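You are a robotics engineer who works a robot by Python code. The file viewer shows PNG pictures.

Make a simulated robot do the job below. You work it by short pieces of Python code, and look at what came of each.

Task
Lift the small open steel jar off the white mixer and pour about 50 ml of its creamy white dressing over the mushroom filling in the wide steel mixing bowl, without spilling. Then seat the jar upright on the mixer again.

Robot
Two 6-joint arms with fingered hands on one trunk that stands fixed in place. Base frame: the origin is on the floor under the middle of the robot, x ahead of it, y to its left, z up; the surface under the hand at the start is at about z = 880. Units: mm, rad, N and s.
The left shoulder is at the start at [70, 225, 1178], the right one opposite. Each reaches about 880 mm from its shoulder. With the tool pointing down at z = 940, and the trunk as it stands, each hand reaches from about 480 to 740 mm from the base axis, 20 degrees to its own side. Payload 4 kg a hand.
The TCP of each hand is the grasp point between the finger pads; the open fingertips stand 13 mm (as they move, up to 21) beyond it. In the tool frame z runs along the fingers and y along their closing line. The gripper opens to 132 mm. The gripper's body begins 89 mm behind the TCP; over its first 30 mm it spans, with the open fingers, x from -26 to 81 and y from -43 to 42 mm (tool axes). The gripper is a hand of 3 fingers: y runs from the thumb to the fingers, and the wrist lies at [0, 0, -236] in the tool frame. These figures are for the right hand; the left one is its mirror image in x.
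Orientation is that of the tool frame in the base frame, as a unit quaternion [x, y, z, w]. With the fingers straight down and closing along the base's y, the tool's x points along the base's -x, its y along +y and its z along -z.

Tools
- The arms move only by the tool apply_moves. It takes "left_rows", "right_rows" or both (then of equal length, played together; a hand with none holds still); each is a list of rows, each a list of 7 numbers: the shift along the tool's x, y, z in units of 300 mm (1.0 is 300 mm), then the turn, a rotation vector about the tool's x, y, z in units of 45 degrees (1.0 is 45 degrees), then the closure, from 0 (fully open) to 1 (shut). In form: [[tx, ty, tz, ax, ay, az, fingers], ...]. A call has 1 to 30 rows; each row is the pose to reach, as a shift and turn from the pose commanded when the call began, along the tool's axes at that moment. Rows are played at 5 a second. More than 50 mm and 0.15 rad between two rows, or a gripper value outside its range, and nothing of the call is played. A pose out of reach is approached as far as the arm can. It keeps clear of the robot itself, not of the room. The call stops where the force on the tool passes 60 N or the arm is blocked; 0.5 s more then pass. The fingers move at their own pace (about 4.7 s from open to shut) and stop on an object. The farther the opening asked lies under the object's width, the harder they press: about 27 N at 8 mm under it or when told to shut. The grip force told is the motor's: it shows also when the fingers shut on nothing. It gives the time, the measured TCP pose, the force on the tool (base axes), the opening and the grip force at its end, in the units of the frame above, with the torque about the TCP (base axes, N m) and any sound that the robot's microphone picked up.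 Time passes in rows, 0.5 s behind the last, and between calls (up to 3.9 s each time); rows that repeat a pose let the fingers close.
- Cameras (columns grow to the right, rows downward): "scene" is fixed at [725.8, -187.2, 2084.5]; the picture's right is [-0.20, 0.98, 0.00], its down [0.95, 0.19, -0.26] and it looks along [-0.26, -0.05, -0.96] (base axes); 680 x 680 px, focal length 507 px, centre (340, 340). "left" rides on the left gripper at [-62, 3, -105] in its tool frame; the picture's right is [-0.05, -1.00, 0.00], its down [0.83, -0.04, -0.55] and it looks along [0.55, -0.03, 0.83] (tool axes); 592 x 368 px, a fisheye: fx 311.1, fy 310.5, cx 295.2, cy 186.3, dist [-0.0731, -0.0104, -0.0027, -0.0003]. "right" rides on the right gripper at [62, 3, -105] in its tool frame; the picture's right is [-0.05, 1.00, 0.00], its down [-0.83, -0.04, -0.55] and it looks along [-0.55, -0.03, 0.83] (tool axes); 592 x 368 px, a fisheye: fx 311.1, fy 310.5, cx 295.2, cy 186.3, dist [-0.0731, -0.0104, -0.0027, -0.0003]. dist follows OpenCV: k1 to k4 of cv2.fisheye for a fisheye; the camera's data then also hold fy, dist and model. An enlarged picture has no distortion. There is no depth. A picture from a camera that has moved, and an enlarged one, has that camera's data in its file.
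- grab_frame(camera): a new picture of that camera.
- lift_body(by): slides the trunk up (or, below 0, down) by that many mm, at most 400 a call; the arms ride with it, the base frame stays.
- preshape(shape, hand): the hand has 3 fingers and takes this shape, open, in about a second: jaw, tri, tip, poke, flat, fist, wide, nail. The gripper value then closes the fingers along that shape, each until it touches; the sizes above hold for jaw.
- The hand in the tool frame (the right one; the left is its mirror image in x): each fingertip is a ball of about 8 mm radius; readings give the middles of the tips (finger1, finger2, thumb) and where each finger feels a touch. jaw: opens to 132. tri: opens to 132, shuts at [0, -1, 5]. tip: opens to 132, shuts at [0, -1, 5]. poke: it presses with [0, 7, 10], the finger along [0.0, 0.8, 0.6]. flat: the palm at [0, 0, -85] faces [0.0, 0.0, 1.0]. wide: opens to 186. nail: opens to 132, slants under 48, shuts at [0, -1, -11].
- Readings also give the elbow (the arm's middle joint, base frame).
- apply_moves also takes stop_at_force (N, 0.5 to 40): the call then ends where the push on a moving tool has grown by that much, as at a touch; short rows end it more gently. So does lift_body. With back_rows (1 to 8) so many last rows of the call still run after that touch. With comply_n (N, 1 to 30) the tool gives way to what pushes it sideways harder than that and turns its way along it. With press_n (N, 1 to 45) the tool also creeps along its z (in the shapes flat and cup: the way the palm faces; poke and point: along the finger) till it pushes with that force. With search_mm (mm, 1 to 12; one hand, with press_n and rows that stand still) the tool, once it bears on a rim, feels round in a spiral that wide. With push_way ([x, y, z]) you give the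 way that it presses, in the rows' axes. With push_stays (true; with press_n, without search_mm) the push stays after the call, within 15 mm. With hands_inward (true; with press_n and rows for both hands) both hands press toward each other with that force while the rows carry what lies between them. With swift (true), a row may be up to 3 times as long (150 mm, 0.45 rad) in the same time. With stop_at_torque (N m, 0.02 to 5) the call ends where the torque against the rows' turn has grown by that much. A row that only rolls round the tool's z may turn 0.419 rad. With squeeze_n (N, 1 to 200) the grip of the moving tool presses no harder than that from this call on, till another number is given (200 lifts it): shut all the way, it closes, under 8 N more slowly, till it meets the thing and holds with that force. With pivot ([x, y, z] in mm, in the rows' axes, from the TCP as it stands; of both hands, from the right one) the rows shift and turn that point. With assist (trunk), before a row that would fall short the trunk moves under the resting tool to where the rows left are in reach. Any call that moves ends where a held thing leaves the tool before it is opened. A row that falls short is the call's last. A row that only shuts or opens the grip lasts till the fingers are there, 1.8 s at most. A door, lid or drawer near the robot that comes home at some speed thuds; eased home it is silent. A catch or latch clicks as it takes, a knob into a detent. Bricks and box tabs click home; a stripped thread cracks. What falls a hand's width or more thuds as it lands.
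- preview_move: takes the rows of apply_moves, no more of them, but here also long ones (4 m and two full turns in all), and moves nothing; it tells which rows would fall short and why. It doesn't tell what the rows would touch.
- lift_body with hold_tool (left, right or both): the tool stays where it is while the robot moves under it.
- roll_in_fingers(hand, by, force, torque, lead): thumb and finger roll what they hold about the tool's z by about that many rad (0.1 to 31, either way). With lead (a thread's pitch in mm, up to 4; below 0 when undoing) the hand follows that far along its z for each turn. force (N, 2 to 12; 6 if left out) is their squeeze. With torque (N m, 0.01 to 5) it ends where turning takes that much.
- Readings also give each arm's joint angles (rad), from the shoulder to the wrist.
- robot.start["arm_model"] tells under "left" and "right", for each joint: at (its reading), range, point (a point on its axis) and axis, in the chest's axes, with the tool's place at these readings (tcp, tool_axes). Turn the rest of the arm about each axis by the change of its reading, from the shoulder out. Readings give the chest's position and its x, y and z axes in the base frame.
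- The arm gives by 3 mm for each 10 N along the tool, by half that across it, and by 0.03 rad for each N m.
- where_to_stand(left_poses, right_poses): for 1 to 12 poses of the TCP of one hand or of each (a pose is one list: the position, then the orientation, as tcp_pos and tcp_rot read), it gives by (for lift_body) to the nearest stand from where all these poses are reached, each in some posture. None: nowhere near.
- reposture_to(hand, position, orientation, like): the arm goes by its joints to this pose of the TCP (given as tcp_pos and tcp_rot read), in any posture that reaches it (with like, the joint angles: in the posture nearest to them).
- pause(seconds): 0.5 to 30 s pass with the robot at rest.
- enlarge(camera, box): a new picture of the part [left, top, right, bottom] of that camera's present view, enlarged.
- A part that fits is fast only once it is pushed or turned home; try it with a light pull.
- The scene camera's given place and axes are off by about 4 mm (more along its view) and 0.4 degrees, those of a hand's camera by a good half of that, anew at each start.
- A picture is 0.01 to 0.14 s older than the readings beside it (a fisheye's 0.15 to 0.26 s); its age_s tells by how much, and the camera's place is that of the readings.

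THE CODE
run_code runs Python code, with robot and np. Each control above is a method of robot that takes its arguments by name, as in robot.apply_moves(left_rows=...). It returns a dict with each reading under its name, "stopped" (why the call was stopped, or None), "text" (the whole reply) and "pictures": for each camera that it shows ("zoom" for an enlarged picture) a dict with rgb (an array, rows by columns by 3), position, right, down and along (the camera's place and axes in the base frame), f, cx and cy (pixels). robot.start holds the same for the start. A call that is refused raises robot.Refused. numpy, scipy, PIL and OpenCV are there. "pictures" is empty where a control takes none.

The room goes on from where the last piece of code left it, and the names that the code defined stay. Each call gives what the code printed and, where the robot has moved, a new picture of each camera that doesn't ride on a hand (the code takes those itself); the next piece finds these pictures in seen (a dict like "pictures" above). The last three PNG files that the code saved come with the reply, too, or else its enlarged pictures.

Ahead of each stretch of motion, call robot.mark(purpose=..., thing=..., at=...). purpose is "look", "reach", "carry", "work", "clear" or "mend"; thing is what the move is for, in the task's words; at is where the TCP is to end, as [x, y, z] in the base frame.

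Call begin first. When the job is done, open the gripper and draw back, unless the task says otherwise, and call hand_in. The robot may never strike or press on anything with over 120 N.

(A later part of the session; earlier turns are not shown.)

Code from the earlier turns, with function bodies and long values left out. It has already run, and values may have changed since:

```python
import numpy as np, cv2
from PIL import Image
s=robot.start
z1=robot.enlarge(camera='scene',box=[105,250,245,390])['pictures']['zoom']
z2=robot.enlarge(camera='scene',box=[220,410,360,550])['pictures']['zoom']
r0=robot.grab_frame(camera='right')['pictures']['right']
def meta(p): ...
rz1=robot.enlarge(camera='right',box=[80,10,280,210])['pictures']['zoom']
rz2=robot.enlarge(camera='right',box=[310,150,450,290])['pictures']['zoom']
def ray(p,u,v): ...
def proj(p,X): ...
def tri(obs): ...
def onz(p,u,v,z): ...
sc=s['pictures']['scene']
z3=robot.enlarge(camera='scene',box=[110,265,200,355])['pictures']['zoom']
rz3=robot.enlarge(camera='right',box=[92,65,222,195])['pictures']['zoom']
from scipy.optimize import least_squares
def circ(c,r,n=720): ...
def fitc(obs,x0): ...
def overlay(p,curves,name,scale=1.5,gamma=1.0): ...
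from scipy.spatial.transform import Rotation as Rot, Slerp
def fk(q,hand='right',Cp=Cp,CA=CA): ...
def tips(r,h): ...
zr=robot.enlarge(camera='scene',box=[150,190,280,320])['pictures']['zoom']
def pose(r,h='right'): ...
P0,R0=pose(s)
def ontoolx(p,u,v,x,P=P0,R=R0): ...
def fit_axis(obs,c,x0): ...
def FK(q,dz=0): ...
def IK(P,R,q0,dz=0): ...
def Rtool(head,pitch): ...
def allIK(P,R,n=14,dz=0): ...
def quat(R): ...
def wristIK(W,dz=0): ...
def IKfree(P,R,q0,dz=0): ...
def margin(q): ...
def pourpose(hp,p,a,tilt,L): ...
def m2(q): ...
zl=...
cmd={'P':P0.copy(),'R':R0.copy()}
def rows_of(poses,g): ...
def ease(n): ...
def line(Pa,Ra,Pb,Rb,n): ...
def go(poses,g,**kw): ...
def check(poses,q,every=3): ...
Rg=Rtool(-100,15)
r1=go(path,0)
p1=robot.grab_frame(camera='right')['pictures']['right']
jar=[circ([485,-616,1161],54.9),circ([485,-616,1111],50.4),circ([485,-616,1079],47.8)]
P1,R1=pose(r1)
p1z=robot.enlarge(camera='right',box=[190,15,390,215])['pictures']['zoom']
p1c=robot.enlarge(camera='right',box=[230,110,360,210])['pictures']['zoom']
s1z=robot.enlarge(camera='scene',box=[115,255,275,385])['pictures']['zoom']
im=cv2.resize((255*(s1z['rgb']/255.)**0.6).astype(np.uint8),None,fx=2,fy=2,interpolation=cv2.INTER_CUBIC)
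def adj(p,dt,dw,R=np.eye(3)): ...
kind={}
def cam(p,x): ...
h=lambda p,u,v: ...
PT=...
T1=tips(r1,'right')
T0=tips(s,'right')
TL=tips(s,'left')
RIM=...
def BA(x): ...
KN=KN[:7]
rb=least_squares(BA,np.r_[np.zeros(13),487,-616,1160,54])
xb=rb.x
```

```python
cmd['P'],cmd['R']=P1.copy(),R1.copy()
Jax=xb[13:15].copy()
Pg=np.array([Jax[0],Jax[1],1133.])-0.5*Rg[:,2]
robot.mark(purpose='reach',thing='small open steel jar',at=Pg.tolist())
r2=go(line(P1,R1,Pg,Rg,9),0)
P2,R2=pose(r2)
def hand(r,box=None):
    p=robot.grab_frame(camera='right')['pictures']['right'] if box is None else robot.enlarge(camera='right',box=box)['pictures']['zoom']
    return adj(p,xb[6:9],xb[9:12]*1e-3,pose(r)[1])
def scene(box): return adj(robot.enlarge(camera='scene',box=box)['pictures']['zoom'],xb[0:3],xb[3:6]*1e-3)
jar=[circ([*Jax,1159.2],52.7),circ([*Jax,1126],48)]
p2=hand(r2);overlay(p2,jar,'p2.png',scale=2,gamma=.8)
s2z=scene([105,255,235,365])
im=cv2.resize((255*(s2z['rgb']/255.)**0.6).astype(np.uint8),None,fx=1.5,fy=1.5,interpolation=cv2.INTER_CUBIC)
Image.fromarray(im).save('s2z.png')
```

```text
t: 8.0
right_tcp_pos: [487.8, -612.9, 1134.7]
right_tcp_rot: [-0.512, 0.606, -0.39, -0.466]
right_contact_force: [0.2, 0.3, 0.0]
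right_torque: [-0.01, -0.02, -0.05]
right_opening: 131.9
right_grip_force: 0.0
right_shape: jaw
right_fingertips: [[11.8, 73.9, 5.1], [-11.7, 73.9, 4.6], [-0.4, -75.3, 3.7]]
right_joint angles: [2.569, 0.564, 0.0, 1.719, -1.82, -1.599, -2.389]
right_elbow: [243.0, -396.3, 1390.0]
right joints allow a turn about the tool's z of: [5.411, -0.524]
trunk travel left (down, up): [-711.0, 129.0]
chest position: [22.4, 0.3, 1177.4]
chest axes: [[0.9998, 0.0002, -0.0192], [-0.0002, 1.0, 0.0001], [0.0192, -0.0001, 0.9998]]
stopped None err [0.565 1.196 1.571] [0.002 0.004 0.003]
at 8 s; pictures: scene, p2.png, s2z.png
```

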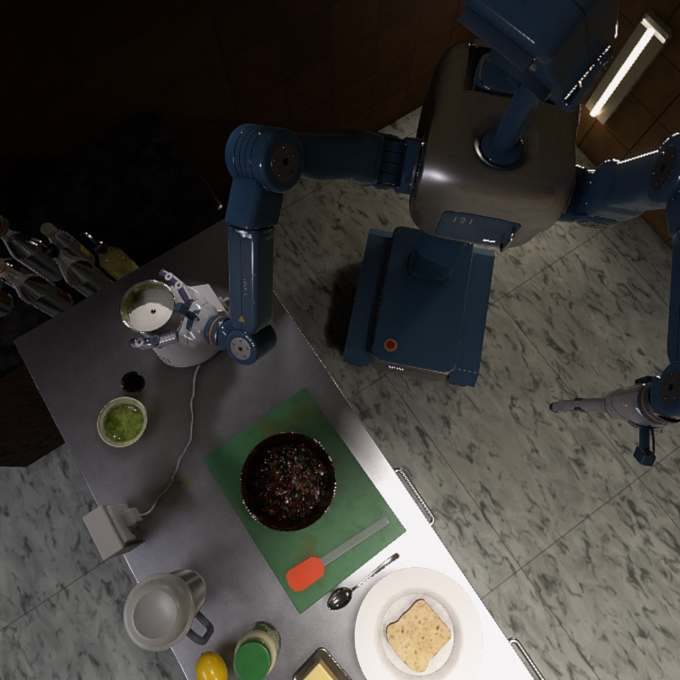

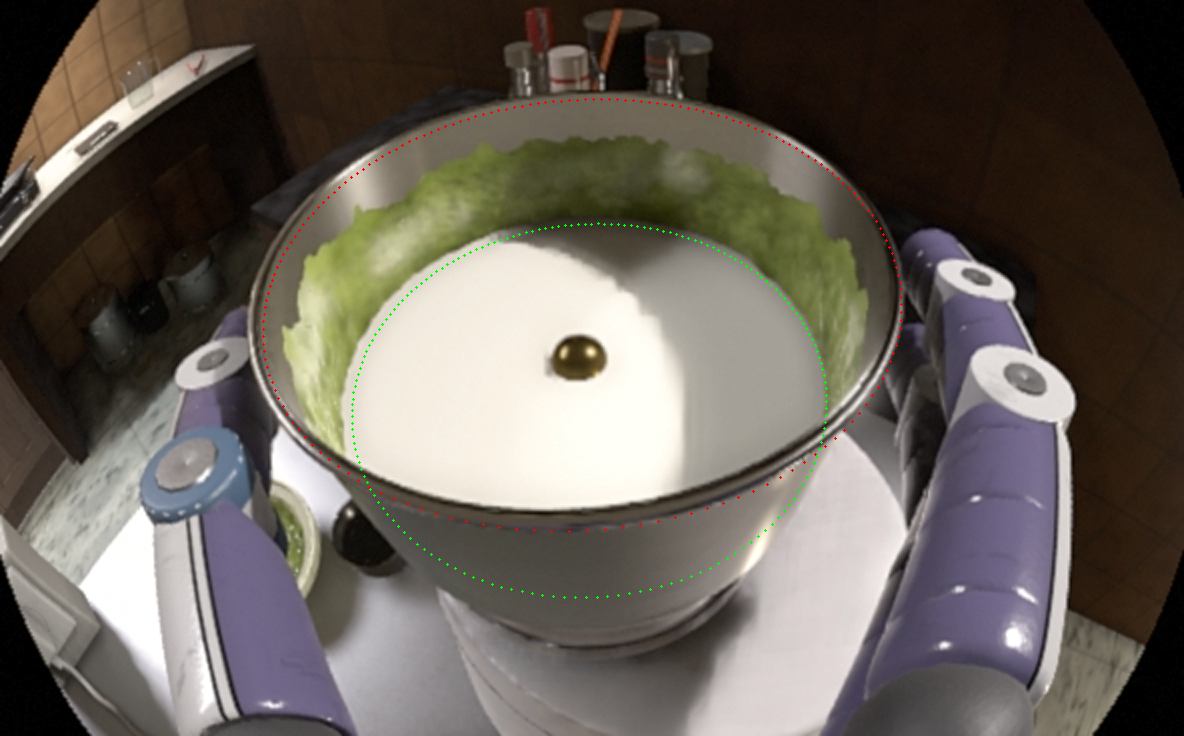

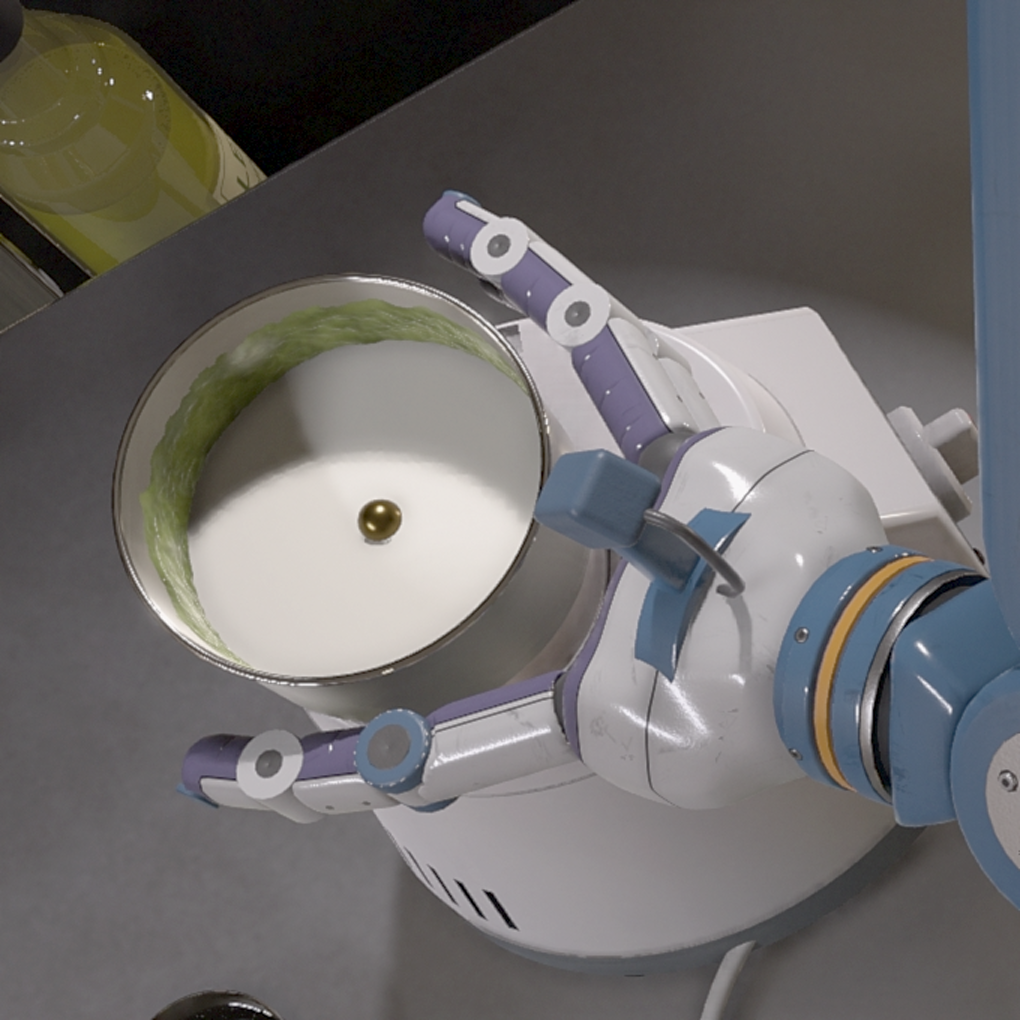

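```python
p2raw=robot.grab_frame(camera='right');print(p2raw['text'][:600]);p2r=p2raw['pictures']['right']
p2z=robot.enlarge(camera='right',box=[115,35,465,335])['pictures']['zoom'];print(meta(p2z),p2z['rgb'].shape)
print('tcp from cam',np.array(p2r['position'])-R2@(R1.T@(np.array(p1['position'])-P1)))
overlay(p2z,[],'a.png',scale=2,gamma=.8)
p2f=robot.enlarge(camera='right',box=[210,35,380,205])['pictures']['zoom']
overlay(p2f,[],'b.png',scale=2,gamma=.8)
p2l=robot.enlarge(camera='right',box=[115,85,285,275])['pictures']['zoom']
p2rr=robot.enlarge(camera='right',box=[290,85,460,275])['pictures']['zoom']
overlay(p2r,[],'c.png',scale=2,gamma=.8)
```

```text
taken
{'position': array([ 498.2, -528.3, 1221.3]), 'right': array([-0.982,  0.182, -0.046]), 'down': array([ 0.167,  0.734, -0.659]), 'along': array([-0.086, -0.655, -0.751]), 'f': 393.3, 'cx': 308.5, 'cy': 298.8, 'age_s': 0.231} (592, 592, 3)
tcp from cam [ 487.391 -613.402 1134.631]
at 8 s; pictures: a.png, b.png, c.png
```

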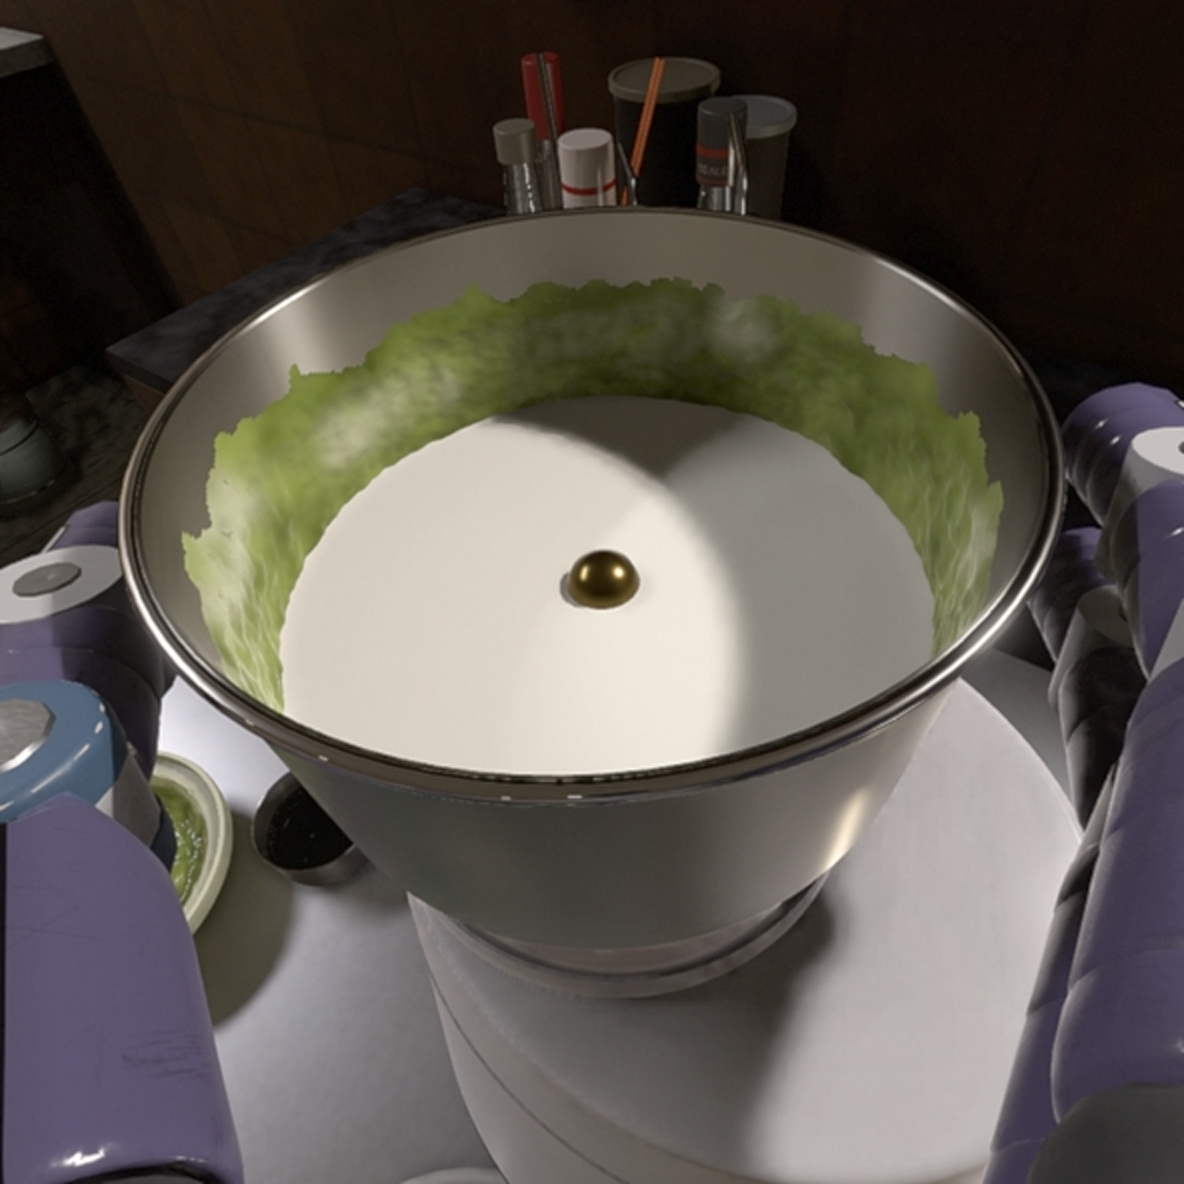

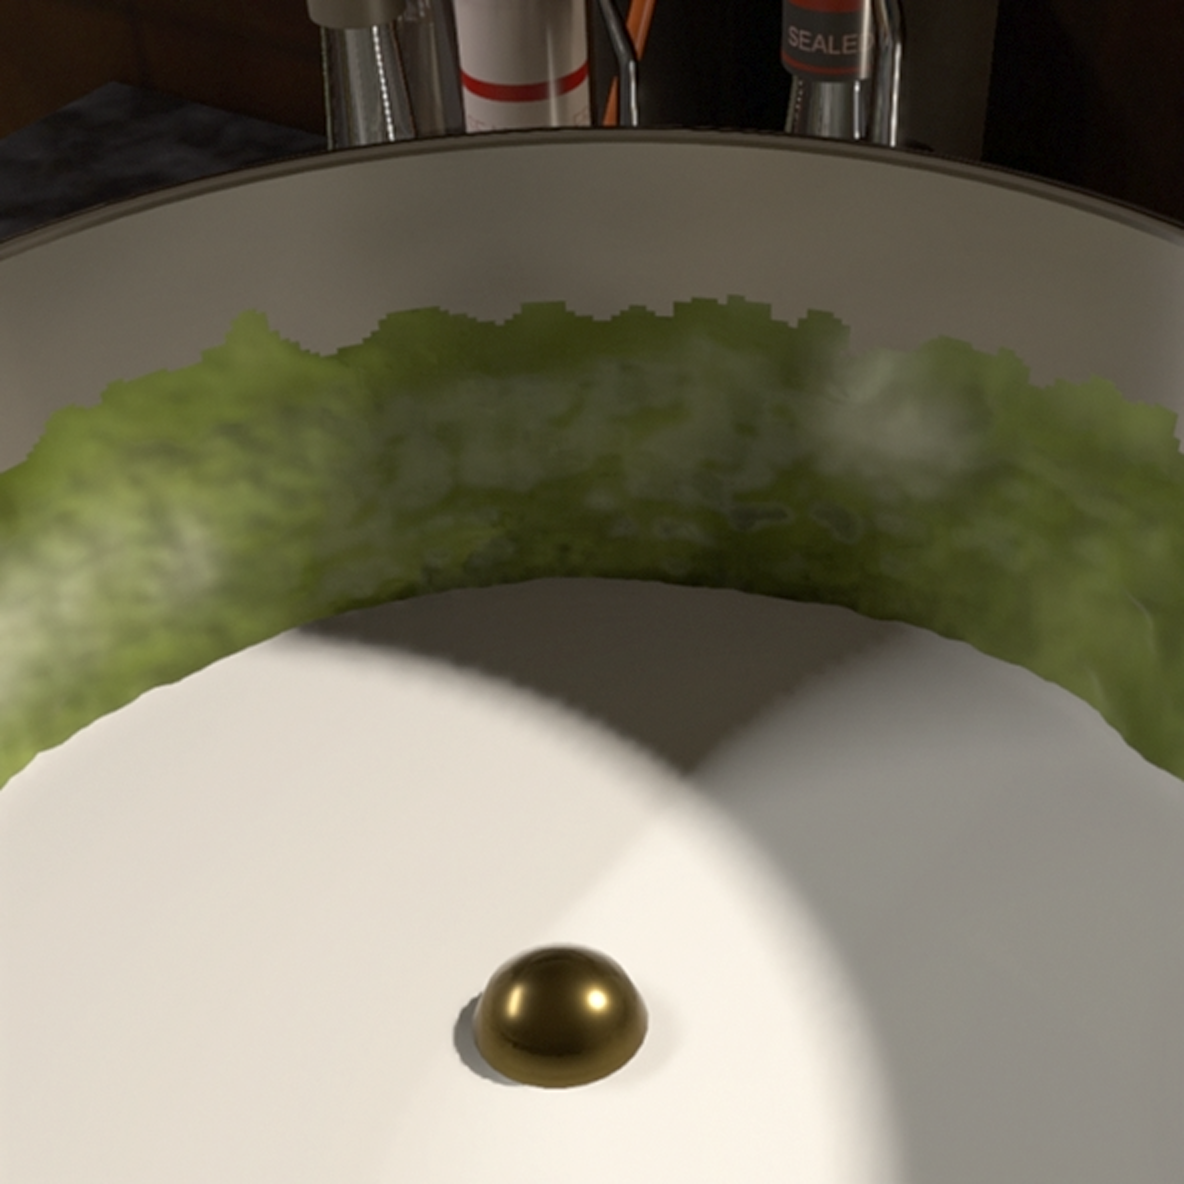

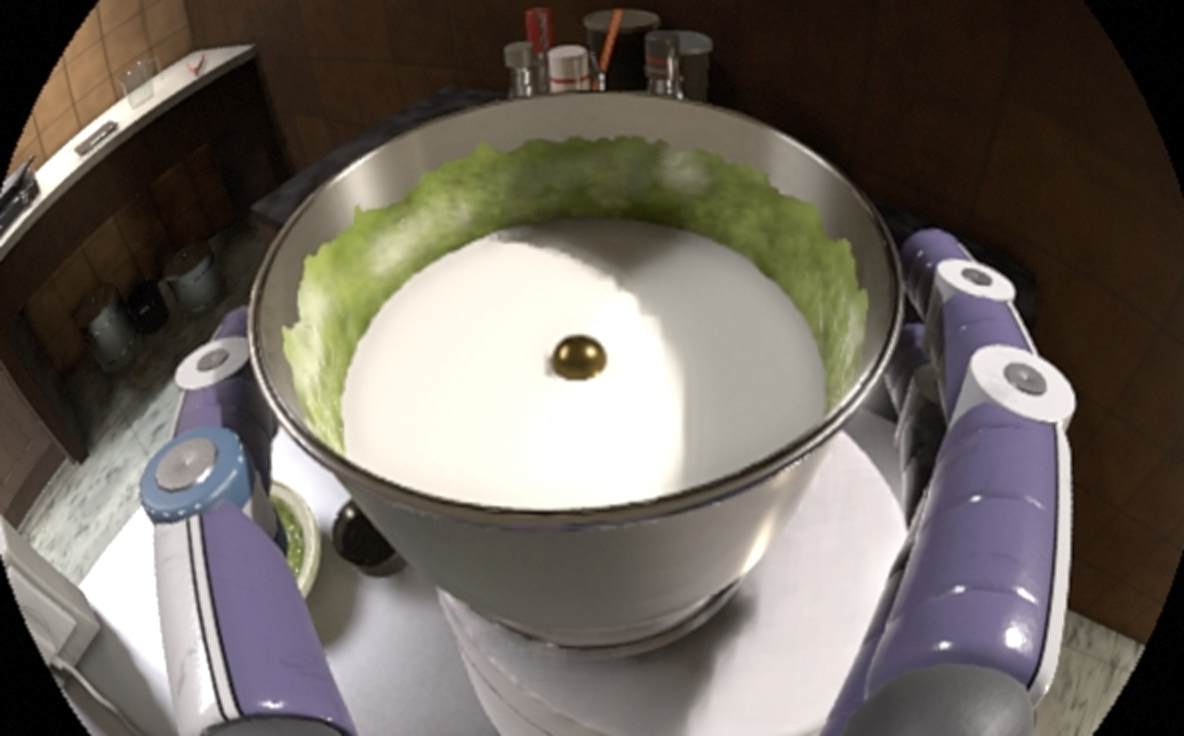

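```python
for p in [p2r,p2z,p2f,p2l,p2rr]: kind[id(p)]=R2
H=lambda L:[(u/2-.25,v/2-.25) for u,v in L]
s2raw=robot.enlarge(camera='scene',box=[105,255,235,365])['pictures']['zoom'];kind[id(s2raw)]=None
h15=lambda p,u,v:(p,(u+.5)/1.5-.5,(v+.5)/1.5-.5)
PT[0][0].append(h(p2z,604,580))
PT+=[([h(p2z,475,284),h(p1z,452,263)],.3),([h(p2z,295,365),h(p1z,268,339),h(s1z,67,580)],.3),([h(p2z,970,412),h(p1z,940,328)],.3),([h(p2z,1000,483),h(p1z,977,368)],.3),
     ([h15(s2raw,499,245),h(p2r,977,277)],.5),([h15(s2raw,577,314),h(p2r,1025,378)],.5),([h15(s2raw,269,763),h(p2r,213,360)],.5),([h15(s2raw,388,746),h(p2r,186,465)],.5)]
RIM.append((p2z,H([(118,530),(1067,475),(630,206),(560,801),(300,288),(900,262),(200,695),(960,673)])))
rb=least_squares(BA,xb);xb=rb.x;print(xb,rb.cost)
print(np.round(rb.fun[-30:],1))
P2=np.array([487.4,-613.4,1134.6])
for obs,sg in PT[-4:]+PT[:1]: 
    X=tri([(cam(p,xb),u,v) for p,u,v in obs])[0];print(X,R2.T@(X-P2))
print('axis in tool',R2.T@(np.r_[xb[13:15],P2[2]]-P2))
c2=cam(p2z,xb)
lp=H([(280,650),(934,630),(620,395),(480,421),(360,490),(310,552),(800,437),(880,497),(283,705)])
print('liq',fit_axis([(c2,lp)],{id(c2):xb[13:15]},[1125,48]))
c1=cam(p1z,xb)
print('steel bottom',fit_axis([(c1,H([(600,901),(345,835),(890,800),(470,886),(750,880),(935,740),(295,775)])),(c2,H([(620,948),(480,931),(800,895),(420,900)]))],{id(c1):xb[13:15],id(c2):xb[13:15]},[1110,48]))
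print('collar top',fit_axis([(c1,H([(600,1028),(342,865),(899,835),(450,997),(780,987)]))],{id(c1):xb[13:15]},[1080,46]))
print('collar foot',fit_axis([(c1,H([(600,1064),(480,1046),(760,1032),(870,945)]))],{id(c1):xb[13:15]},[1080,46]))
def sil(c,u,v):
    o,d=ray(c,u,v);t=-((o[:2]-xb[13:15])@d[:2])/(d[:2]@d[:2]);X=o+t*d;return round(np.hypot(*(X[:2]-xb[13:15])),2),round(X[2],1)
print([sil(c1,u,v) for u,v in H([(190,497),(233,620),(275,740),(996,455),(970,590),(945,710)])])
bowl,res=fitc([(cam(z2,xb),[(96,350),(330,105),(566,345),(330,592),(166,524),(487,163)]),(cam(rz2,xb),[(77,305),(305,124),(474,255),(235,438),(100,375),(400,388)])],[755,-280,980,100]);print(bowl,res)
```

```text
[ -14.43    -0.771  -24.49     3.805   -0.364   32.736   -6.258    2.163
    5.324   -2.827    8.839  -10.941   -0.086  487.852 -608.682 1160.252
   51.031] 2475.3771964649663
[ -1.7 -11.7   0.7  10.8  -8.1  -6.1   6.2   9.1   2.6   3.6   2.8   1.7
   0.2   2.2  -6.9   9.6   2.8  -1.4  -2.1   6.1  -3.6   3.2  -5.6   1.2
   2.7  -6.4  -1.5   3.9  -6.5  -3.6]
[ 426.762 -584.661 1162.709] [ 22.172  64.774 -24.612]
[ 442.315 -558.229 1171.035] [ 22.782  53.99  -54.498]
[ 557.747 -609.157 1142.704] [  3.912 -68.559 -17.8  ]
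[ 549.739 -578.653 1151.244] [  4.626 -55.431 -47.712]
[ 487.272 -608.241 1128.476] [-7.235  0.977 -3.29 ]
axis in tool [-1.233  0.359 -4.563]
liq (array([1131.981,   44.818]), array([-1.5,  2.2,  0.6, -1.2, -1.6, -1.9,  1.8,  2.3, -0.8]))
steel bottom (array([1111.211,   46.403]), array([-0.1, -1.7,  3.8, -1.6,  2.1,  5.2, -2.3, -1.8, -1.8,  0.2, -1.9]))
collar top (array([1084.939,   44.267]), array([-0. , -3.9,  3.8, -1.7,  1.9]))
collar foot (array([1084.152,   49.965]), array([ 0.2, -1.2,  1. , -0. ]))
[(np.float64(47.46), np.float64(1151.0)), (np.float64(46.38), np.float64(1133.4)), (np.float64(45.15), np.float64(1113.4)), (np.float64(53.97), np.float64(1150.8)), (np.float64(53.2), np.float64(1132.2)), (np.float64(52.16), np.float64(1112.9))]
[ 741.678 -288.134  980.357   99.411] [-2.2 -0.6  1.8  0.1 -2.1  0.6  1.8 -0.8 -1.3  0.8  2.2 -0.4]
at 8 s; pictures: 049_zoom.png
```

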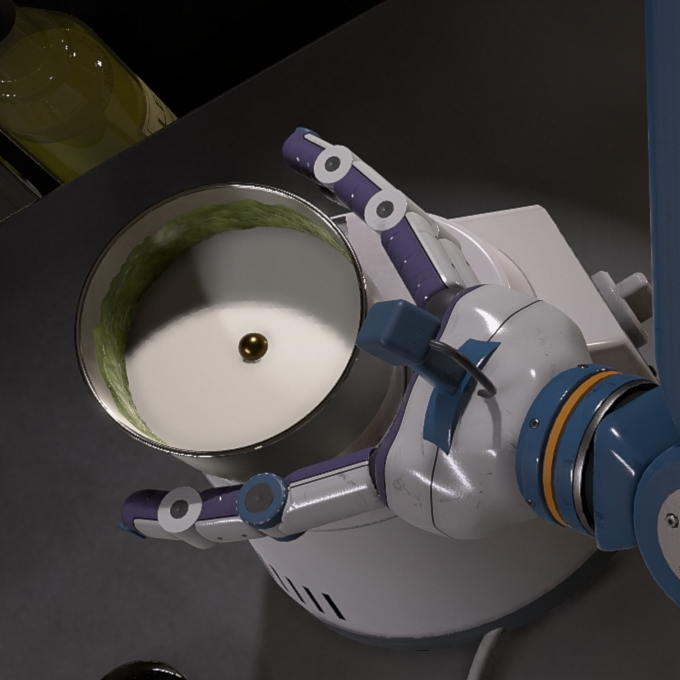

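```python
PT[-7]=([h(p2z,295,365),h(p1z,268,339)],.3)
rb=least_squares(BA,np.r_[5,4,2.6,-2,2,-1,-3,.7,6,4,-3,-3,3.6,487,-614.6,1159,52.7],loss='soft_l1');xb=rb.x;print(xb,rb.cost)
print(np.round(rb.fun,1))
for obs,sg in PT[-4:]+PT[:1]: 
    X=tri([(cam(p,xb),u,v) for p,u,v in obs])[0];print(X,R2.T@(X-P2))
print('axis in tool',R2.T@(np.r_[xb[13:15],P2[2]]-P2))
c2=cam(p2z,xb);c1=cam(p1z,xb)
print('liq',fit_axis([(c2,lp)],{id(c2):xb[13:15]},[1125,48]))
print('steel bottom',fit_axis([(c1,H([(600,901),(345,835),(890,800),(470,886),(750,880),(935,740),(295,775)])),(c2,H([(620,948),(480,931),(800,895),(420,900)]))],{id(c1):xb[13:15],id(c2):xb[13:15]},[1110,48]))
print('collar top',fit_axis([(c1,H([(600,1028),(342,865),(899,835),(450,997),(780,987)]))],{id(c1):xb[13:15]},[1080,46]))
print([sil(c1,u,v) for u,v in H([(190,497),(233,620),(275,740),(996,455),(970,590),(945,710)])])
bowl,res=fitc([(cam(z2,xb),[(96,350),(330,105),(566,345),(330,592),(166,524),(487,163)]),(cam(rz2,xb),[(77,305),(305,124),(474,255),(235,438),(100,375),(400,388)])],[755,-280,980,100]);print(bowl,res)
```

```text
[   6.017    8.551    3.146   -7.281    2.097   -0.736   -3.575    2.51
    7.417   15.184    0.34    -3.505    4.588  487.144 -616.019 1159.055
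   52.91 ] 41.65690362435133
[ 1.2  1.7  0.6 -1.   0.3 -0.1 -1.4  1.   3.   3.8  0.1 -0.9  1.5  1.1
 -0.3 -0.1 -0.4  0.2 -0.2  0.4 -0.3  0.4 -1.   0.4 -0.2  0.2  0.2 -0.1
 -0.2 -0.1  0.2  0.5  0.3 -0.  -0.4 -0.3 -0.4 -0.1 -0.1 -0.   0.1  0.1
  0.1  0.2 -0.1 -0.  -0.2  0.   0.   0.   0.1 -0.1  0.2  0.1 -0.1 -0.1
 -0.   0.2  0.2  0.  -0.1 -0.1 -0.   0.2 -1.1  0.8 -0.1  0.9 -0.2  1.
 -1.1  0.5  0.   0.9 -0.   0.8 -0.1 -0.   0.1  0.1  0.  -0.1 -0.5 -0.3
  0.2  0.5  0.2 -0.3  0.1 -0.2  0.1 -0.2  0.1 -0.1  2.  -3.6  1.9 -2.7
  2.4 -2.7 -0.2 -0.1  0.1  0.1  0.  -0.2 -0.3 -0.   0.1  0.2 -0.  -0.2
 -0.9  0.5 -0.1  0.7 -0.   0.7 -1.2  0.4  0.1  1.   0.1  0.8  0.6  1.7
 -0.8 -0.5  1.5 -0.5  0.3 -0.4  0.1  1.2 -0.   1.  -0.6 -0.6  0.9  0.9
 -0.2 -0.3  0.2 -0.5  0.  -0.6 -1.4  0.4  1.  -0.8  0.3 -0.7  2.5  0.5
  0.   1.   0.1 -0.2  0.6  0.   0.5 -0.8 -1.1 -1.2 -0.6 -0.5  0.5  0.4
  0.5  0.8 -2.4  0.   0.9 -0.5 -1.4]
[ 419.337 -593.337 1157.314] [ 19.494  70.588 -13.724]
[ 436.696 -564.539 1167.359] [ 21.083  58.434 -46.609]
[ 558.598 -615.059 1145.102] [  7.712 -70.392 -12.952]
[ 550.404 -583.408 1154.064] [  8.546 -56.884 -44.034]
[ 487.152 -616.479 1125.635] [-7.853 -0.321  5.305]
axis in tool [ 0.684 -0.194  2.534]
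liq (array([1126.727,   48.858]), array([-0.1, -0.1,  0.2, -0.2,  0.2, -0. , -0.1,  0. ,  0.2]))
steel bottom (array([1109.517,   49.552]), array([-0.2,  0.1,  0.4, -0.6,  0.6,  0.5, -0.2, -0.6, -0.1,  0.2, -0.1]))
collar top (array([1080.49 ,   45.683]), array([-0. ,  0.2, -0.3,  0.3, -0.2]))
[(np.float64(52.15), np.float64(1150.2)), (np.float64(51.29), np.float64(1132.2)), (np.float64(50.32), np.float64(1111.7)), (np.float64(52.24), np.float64(1147.5)), (np.float64(51.26), np.float64(1128.0)), (np.float64(49.99), np.float64(1107.8))]
[ 756.913 -294.929  962.788  103.305] [-0.1  0.   0.7  0.2 -0.7  0.  -0.5  0.1 -0.5  0.7  0.7 -0.6]
at 8 s; pictures: none, as the robot has not moved
```

```python
del PT[-5]
rb=least_squares(BA,xb,loss='soft_l1');xb=rb.x;print(xb,rb.cost)
print('axis in tool',R2.T@(np.r_[xb[13:15],P2[2]]-P2))
c2=cam(p2z,xb);c1=cam(p1z,xb);Jax=xb[13:15].copy();zrim=xb[15];rrim=xb[16]
print('liq',fit_axis([(c2,lp)],{id(c2):Jax},[1125,48]))
bowl,res=fitc([(cam(z2,xb),[(96,350),(330,105),(566,345),(330,592),(166,524),(487,163)]),(cam(rz2,xb),[(77,305),(305,124),(474,255),(235,438),(100,375),(400,388)])],[755,-280,980,100]);print(bowl,res)
robot.mark(purpose='reach',thing='small open steel jar',at=Pg.tolist())
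r3=go([(Pg,Rg)]*3,0.45)
P3,R3=pose(r3)
p3z=hand(r3,[115,35,465,335])
overlay(p3z,[circ([*Jax,zrim],rrim)],'a.png',scale=2,gamma=.8)
s3z=scene([105,255,235,365]);overlay(s3z,[circ([*Jax,zrim],rrim)],'b.png',gamma=.6)
```

```text
[   6.396    7.448    3.311   -5.632    2.905   -0.066   -3.908    2.235
    7.078   13.214    1.685   -4.181    4.195  487.142 -615.54  1159.111
   52.841] 30.71405693730986
axis in tool [ 0.561 -0.111  2.078]
liq (array([1126.864,   48.736]), array([-0. , -0.2,  0.2, -0.2,  0.2, -0. , -0.1, -0. ,  0.3]))
[ 756.441 -294.084  963.03   103.26 ] [-0.   0.   0.6  0.2 -0.7  0.  -0.4  0.  -0.4  0.6  0.7 -0.6]
t: 10.2
right_tcp_pos: [487.4, -612.8, 1134.6]
right_tcp_rot: [-0.511, 0.607, -0.39, -0.467]
right_contact_force: [0.0, 1.3, 0.7]
right_mean force: [-0.66, 0.61, 0.4]
right_torque: [0.02, -0.01, -0.03]
right_opening: 91.3
right_grip_force: 26.7
right_shape: jaw
right_fingertips: [[11.7, 54.7, 5.4], [-12.1, 52.5, 5.0], [-0.2, -56.9, 3.9]]
right_touch: [[12.1, 49.1, 4.7], [-10.4, 47.8, 5.4], [0.4, -51.6, -1.5]]
right_joint angles: [2.567, 0.564, 0.0, 1.717, -1.82, -1.599, -2.389]
right_elbow: [243.0, -396.3, 1390.0]
right joints allow a turn about the tool's z of: [5.411, -0.524]
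trunk travel left (down, up): [-711.0, 129.0]
chest position: [22.1, 0.6, 1177.4]
chest axes: [[0.9998, 0.0002, -0.0189], [-0.0002, 1.0, -0.0002], [0.0189, 0.0002, 0.9998]]
stopped None err [0.165 1.296 1.471] [0.001 0.004 0.   ]
at 10 s; pictures: scene, a.png, b.png
```

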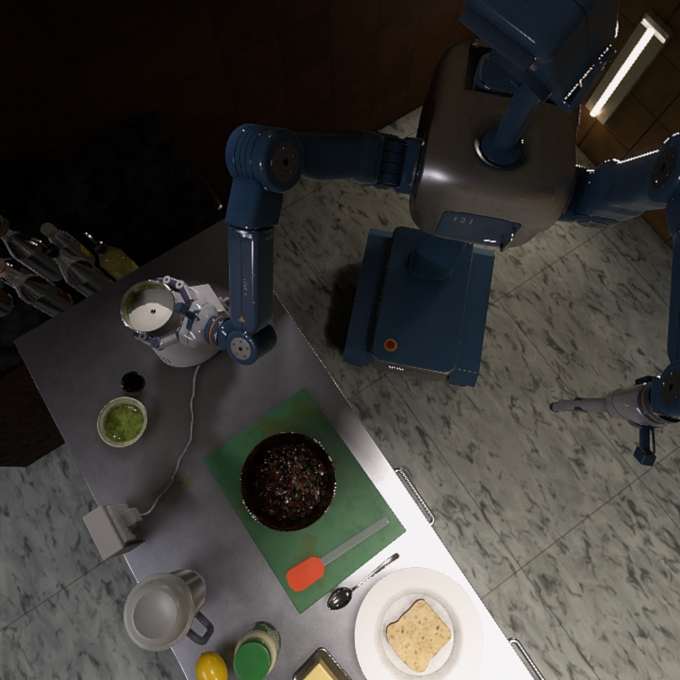

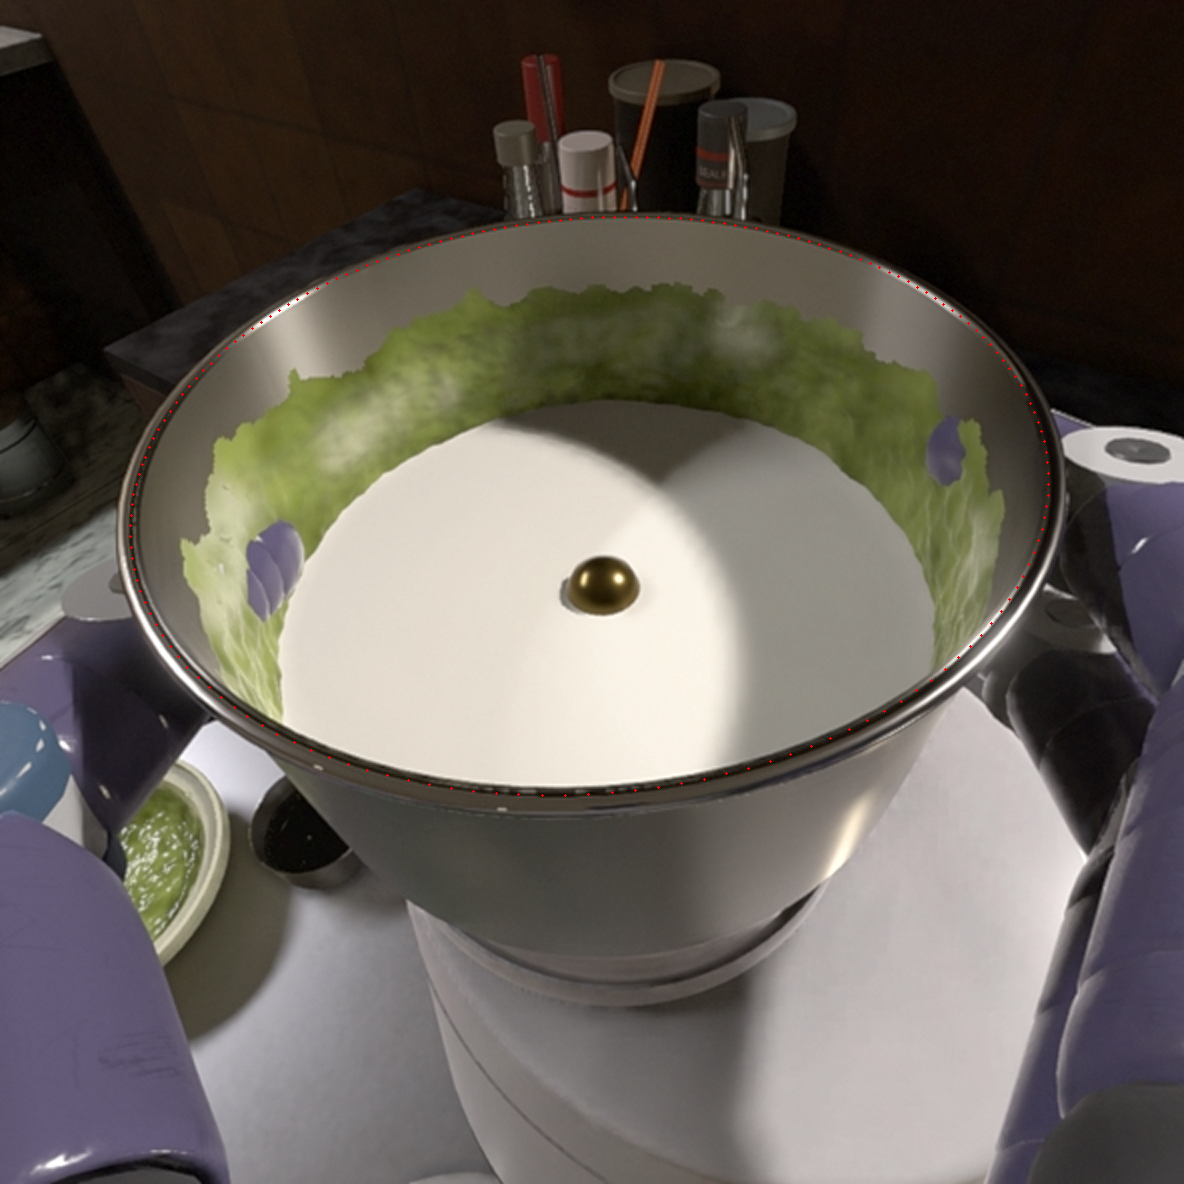

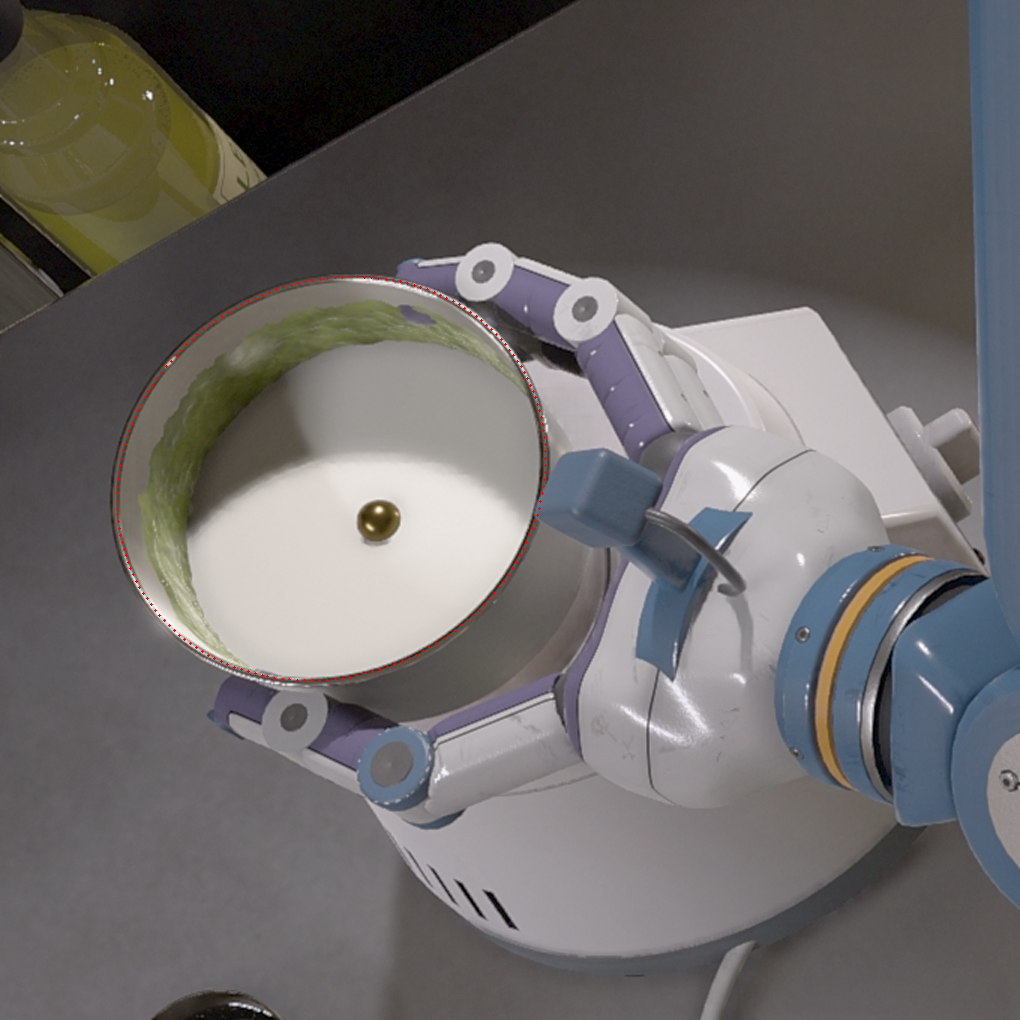

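```python
Pup=Pg+[0,0,35]
robot.mark(purpose='carry',thing='small open steel jar',at=Pup.tolist())
r4=go([(Pg+[0,0,z],Rg) for z in [2,6,11,16,21,26,31,35]],0.45,stop_at_force=14)
P4,R4=pose(r4)
p4z=hand(r4,[115,35,465,335])
Ct=R3.T@(np.r_[Jax,zrim]-P3);At=R3.T@np.array([0,0,1.])
def ring(C,A,r,n=720):
    e1=np.cross(A,[1,0,0]);e1/=np.linalg.norm(e1);e2=np.cross(A,e1);a=np.linspace(0,2*np.pi,n)
    return C+r*(np.outer(np.cos(a),e1)+np.outer(np.sin(a),e2))
overlay(p4z,[ring(P4+R4@Ct,R4@At,rrim),ring(P4+R4@(Ct-32.25*At),R4@At,48.74)],'a.png',scale=2,gamma=.8)
```

```text
t: 12.6
right_tcp_pos: [488.2, -612.1, 1167.9]
right_tcp_rot: [-0.514, 0.605, -0.391, -0.465]
right_contact_force: [0.8, -1.4, -3.0]
right_torque: [-0.02, 0.03, -0.01]
right_opening: 91.3
right_grip_force: 26.8
right_shape: jaw
right_fingertips: [[11.7, 54.7, 5.4], [-12.1, 52.5, 5.0], [-0.2, -56.9, 3.9]]
right_touch: [[11.5, 48.4, 4.6], [-11.3, 48.5, 4.5], [-0.2, -52.2, -1.6]]
right_joint angles: [2.639, 0.552, 0.0, 1.707, -1.808, -1.616, -2.468]
right_elbow: [226.4, -394.3, 1406.9]
right joints allow a turn about the tool's z of: [5.411, -0.524]
trunk travel left (down, up): [-711.0, 129.0]
chest position: [23.0, 0.0, 1177.4]
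chest axes: [[0.9998, 0.0001, -0.0196], [-0.0001, 1.0, 0.0005], [0.0196, -0.0005, 0.9998]]
stopped None err [ 0.965  1.996 -0.229] [0.003 0.004 0.008]
at 13 s; pictures: scene, a.png
```

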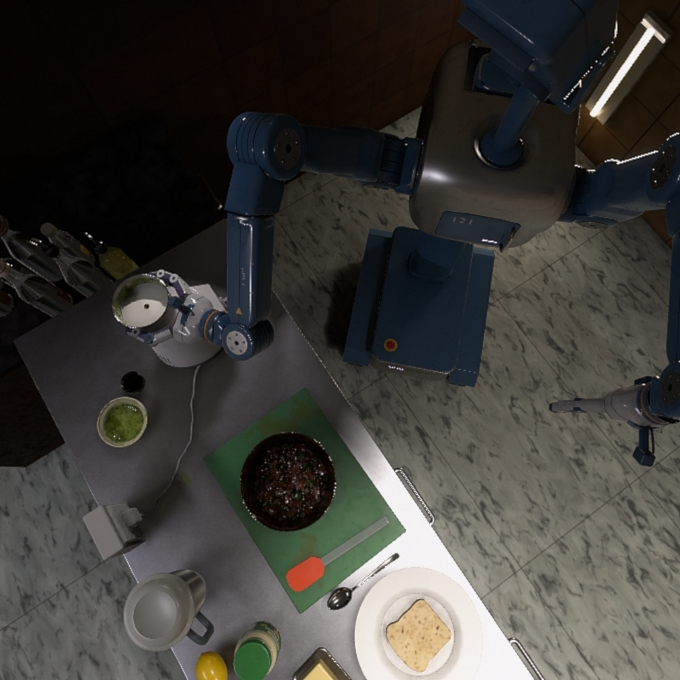

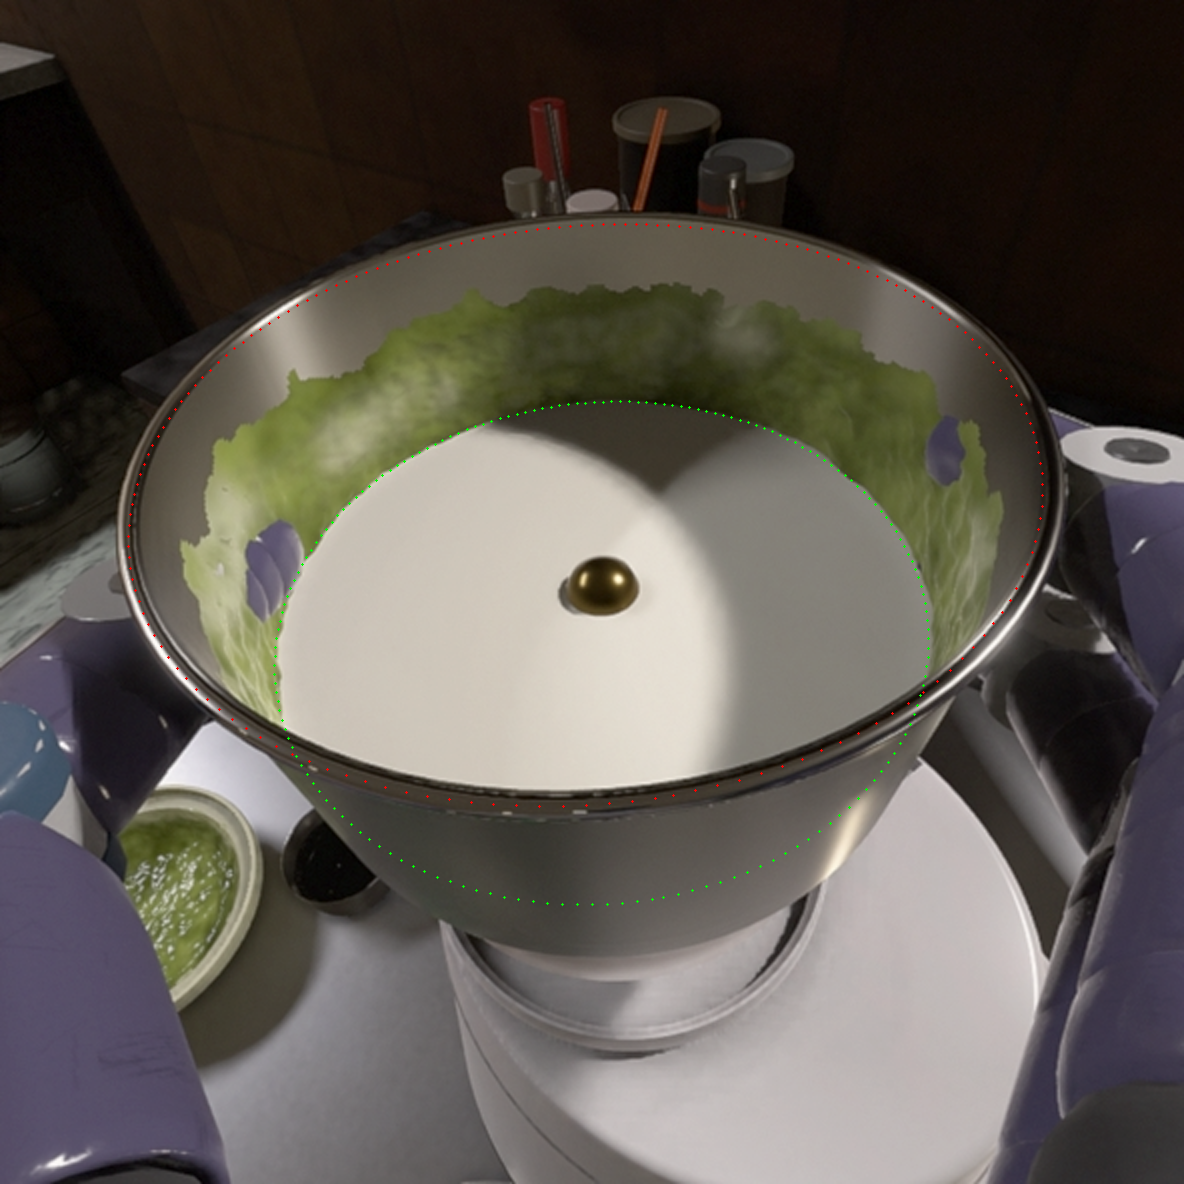

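```python
from scipy.optimize import brentq
def vol(tilt,h_axis,Hj=49.,rb_=49.2,rt=51.9):
    # liquid under the plane z = h_axis + x*tan(tilt), z from the floor
    z=(np.arange(400)+.5)/400*Hj;r=rb_+(rt-rb_)*z/Hj;t=max(np.tan(np.radians(tilt)),1e-6)
    if tilt==0:
        r1_=rb_+(rt-rb_)*h_axis/Hj;return np.pi*h_axis*(rb_**2+rb_*r1_+r1_**2)/3000
    x=np.clip((z-h_axis)/t/r,-1,1);return float(np.sum(r*r*(np.arccos(x)-x*np.sqrt(1-x*x)))*Hj/400/1000)
for Hj in [47,49,51]:
    V0=vol(0,Hj-32.25,Hj);ret=lambda t:vol(t,Hj-51.9*np.tan(np.radians(t)),Hj)
    print(Hj,round(V0,1),'onset',round(brentq(lambda t:ret(t)-V0,5,85),1),'50ml',round(brentq(lambda t:ret(t)-V0+50,5,85),1))
HP,AZ=-68,-38
def jarpose(head,tilt,L):
    R=Rtool(head,15);d=np.array([np.cos(np.radians(head+AZ)),np.sin(np.radians(head+AZ)),0])
    T=Rot.from_rotvec(np.cross([0,0,1],d)*np.radians(tilt)).as_matrix()
    return L-T@(R@Ct+rrim*d),T@R
d0=np.array([np.cos(np.radians(-100+AZ)),np.sin(np.radians(-100+AZ)),0])
La=Pup+Rg@Ct+rrim*d0;Lb=np.array([756,-292,1040.])
ss=lambda t:(lambda u:u*u*(3-2*u))(np.clip(t,0,1))
def carry(t,tilt=32):
    u=ss(t/0.85);L=La+(Lb-La)*u
    L[2]=La[2]+10*ss(t/.3)+(Lb[2]-La[2]-10)*ss((t-.3)/.7)
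    return jarpose(-100+(HP+100)*ss(t/.75),tilt*ss((t-.5)/.5),L)
path=[carry(t) for t in np.arange(1,29)/28]
check(path,r4['right_joint angles'],2)
for P,R in path[3::3]:
    f=ring(P+R@(Ct-85*At),R@At,44);print(round(f[:,2].min()),round(np.hypot(*(f[:,:2]-Jax).T).min()),round(np.linalg.norm(f[:,None]-circ([756,-294,976],103,90)[None],axis=2).min()))
pp=[jarpose(HP,t,np.array([756,-292,1025.])) for t in [40,50,56,62,68]]
check(pp,[2.3,-.2,0,1.1,-.7,-.9,-2.7],1)
print(robot.preview_move(right_rows=rows_of(path+[pp[1],pp[3]],.45))['text'])
```

```text
47 114.1 onset 34.2 50ml 45.7
49 129.8 onset 33.5 50ml 43.4
51 145.5 onset 33.1 50ml 41.7
0 [ 489. -612. 1169.] [ 2.64  0.55  1.71 -1.81 -1.62 -2.46] 0.0 0.33
2 [ 500. -597. 1171.] [ 2.63  0.49  1.71 -1.76 -1.58 -2.45] 0.0 0.34
4 [ 519. -570. 1175.] [ 2.61  0.39  1.71 -1.69 -1.53 -2.45] 0.0 0.36
6 [ 546. -534. 1177.] [ 2.58  0.26  1.69 -1.6  -1.45 -2.45] 0.0 0.39
8 [ 577. -491. 1178.] [ 2.54  0.11  1.65 -1.51 -1.38 -2.47] 0.0 0.42
10 [ 611. -444. 1170.] [ 2.49 -0.02  1.59 -1.42 -1.31 -2.49] 0.0 0.38
12 [ 646. -397. 1155.] [ 2.42 -0.14  1.5  -1.34 -1.26 -2.51] 0.0 0.26
14 [ 680. -352. 1136.] [ 2.33 -0.23  1.37 -1.29 -1.24 -2.54] 0.0 0.17
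16 [ 712. -310. 1115.] [ 2.24 -0.29  1.23 -1.22 -1.21 -2.57] 0.0 0.12
18 [ 739. -274. 1096.] [ 2.17 -0.31  1.09 -1.13 -1.18 -2.61] 0.0 0.09
20 [ 759. -248. 1079.] [ 2.1  -0.32  0.95 -1.05 -1.16 -2.63] 0.0 0.08
22 [ 770. -235. 1065.] [ 2.08 -0.31  0.89 -0.97 -1.12 -2.63] 0.0 0.09
24 [ 771. -234. 1055.] [ 2.1  -0.3   0.94 -0.91 -1.04 -2.59] 0.0 0.11
26 [ 771. -234. 1049.] [ 2.12 -0.28  0.97 -0.88 -0.99 -2.57] 0.0 0.12
27 [ 771. -234. 1048.] [ 2.13 -0.28  0.98 -0.88 -0.98 -2.57] 0.0 0.12
1112 9 274
1117 55 224
1114 136 167
1095 224 119
1063 310 88
1029 389 69
999 444 41
980 462 23
973 466 17
0 [ 770. -236. 1042.] [ 2.18 -0.25  1.06 -0.8  -0.86 -2.54] 0.0 0.15
1 [ 769. -240. 1051.] [ 2.27 -0.19  1.16 -0.68 -0.72 -2.57] 0.0 0.21
2 [ 768. -242. 1057.] [ 2.31 -0.15  1.21 -0.6  -0.65 -2.6 ] 0.0 0.25
3 [ 767. -246. 1062.] [ 2.35 -0.11  1.25 -0.52 -0.57 -2.65] 0.0 0.29
4 [ 766. -250. 1067.] [ 2.38 -0.06  1.3  -0.41 -0.51 -2.72] 0.0 0.28
every row is in reach
right fingertips at the last pose, as now bent (base frame): [[722.0, -260.0, 1032.0], [726.0, -237.0, 1026.0], [816.0, -241.0, 1090.0]]
at 13 s; pictures: scene
```

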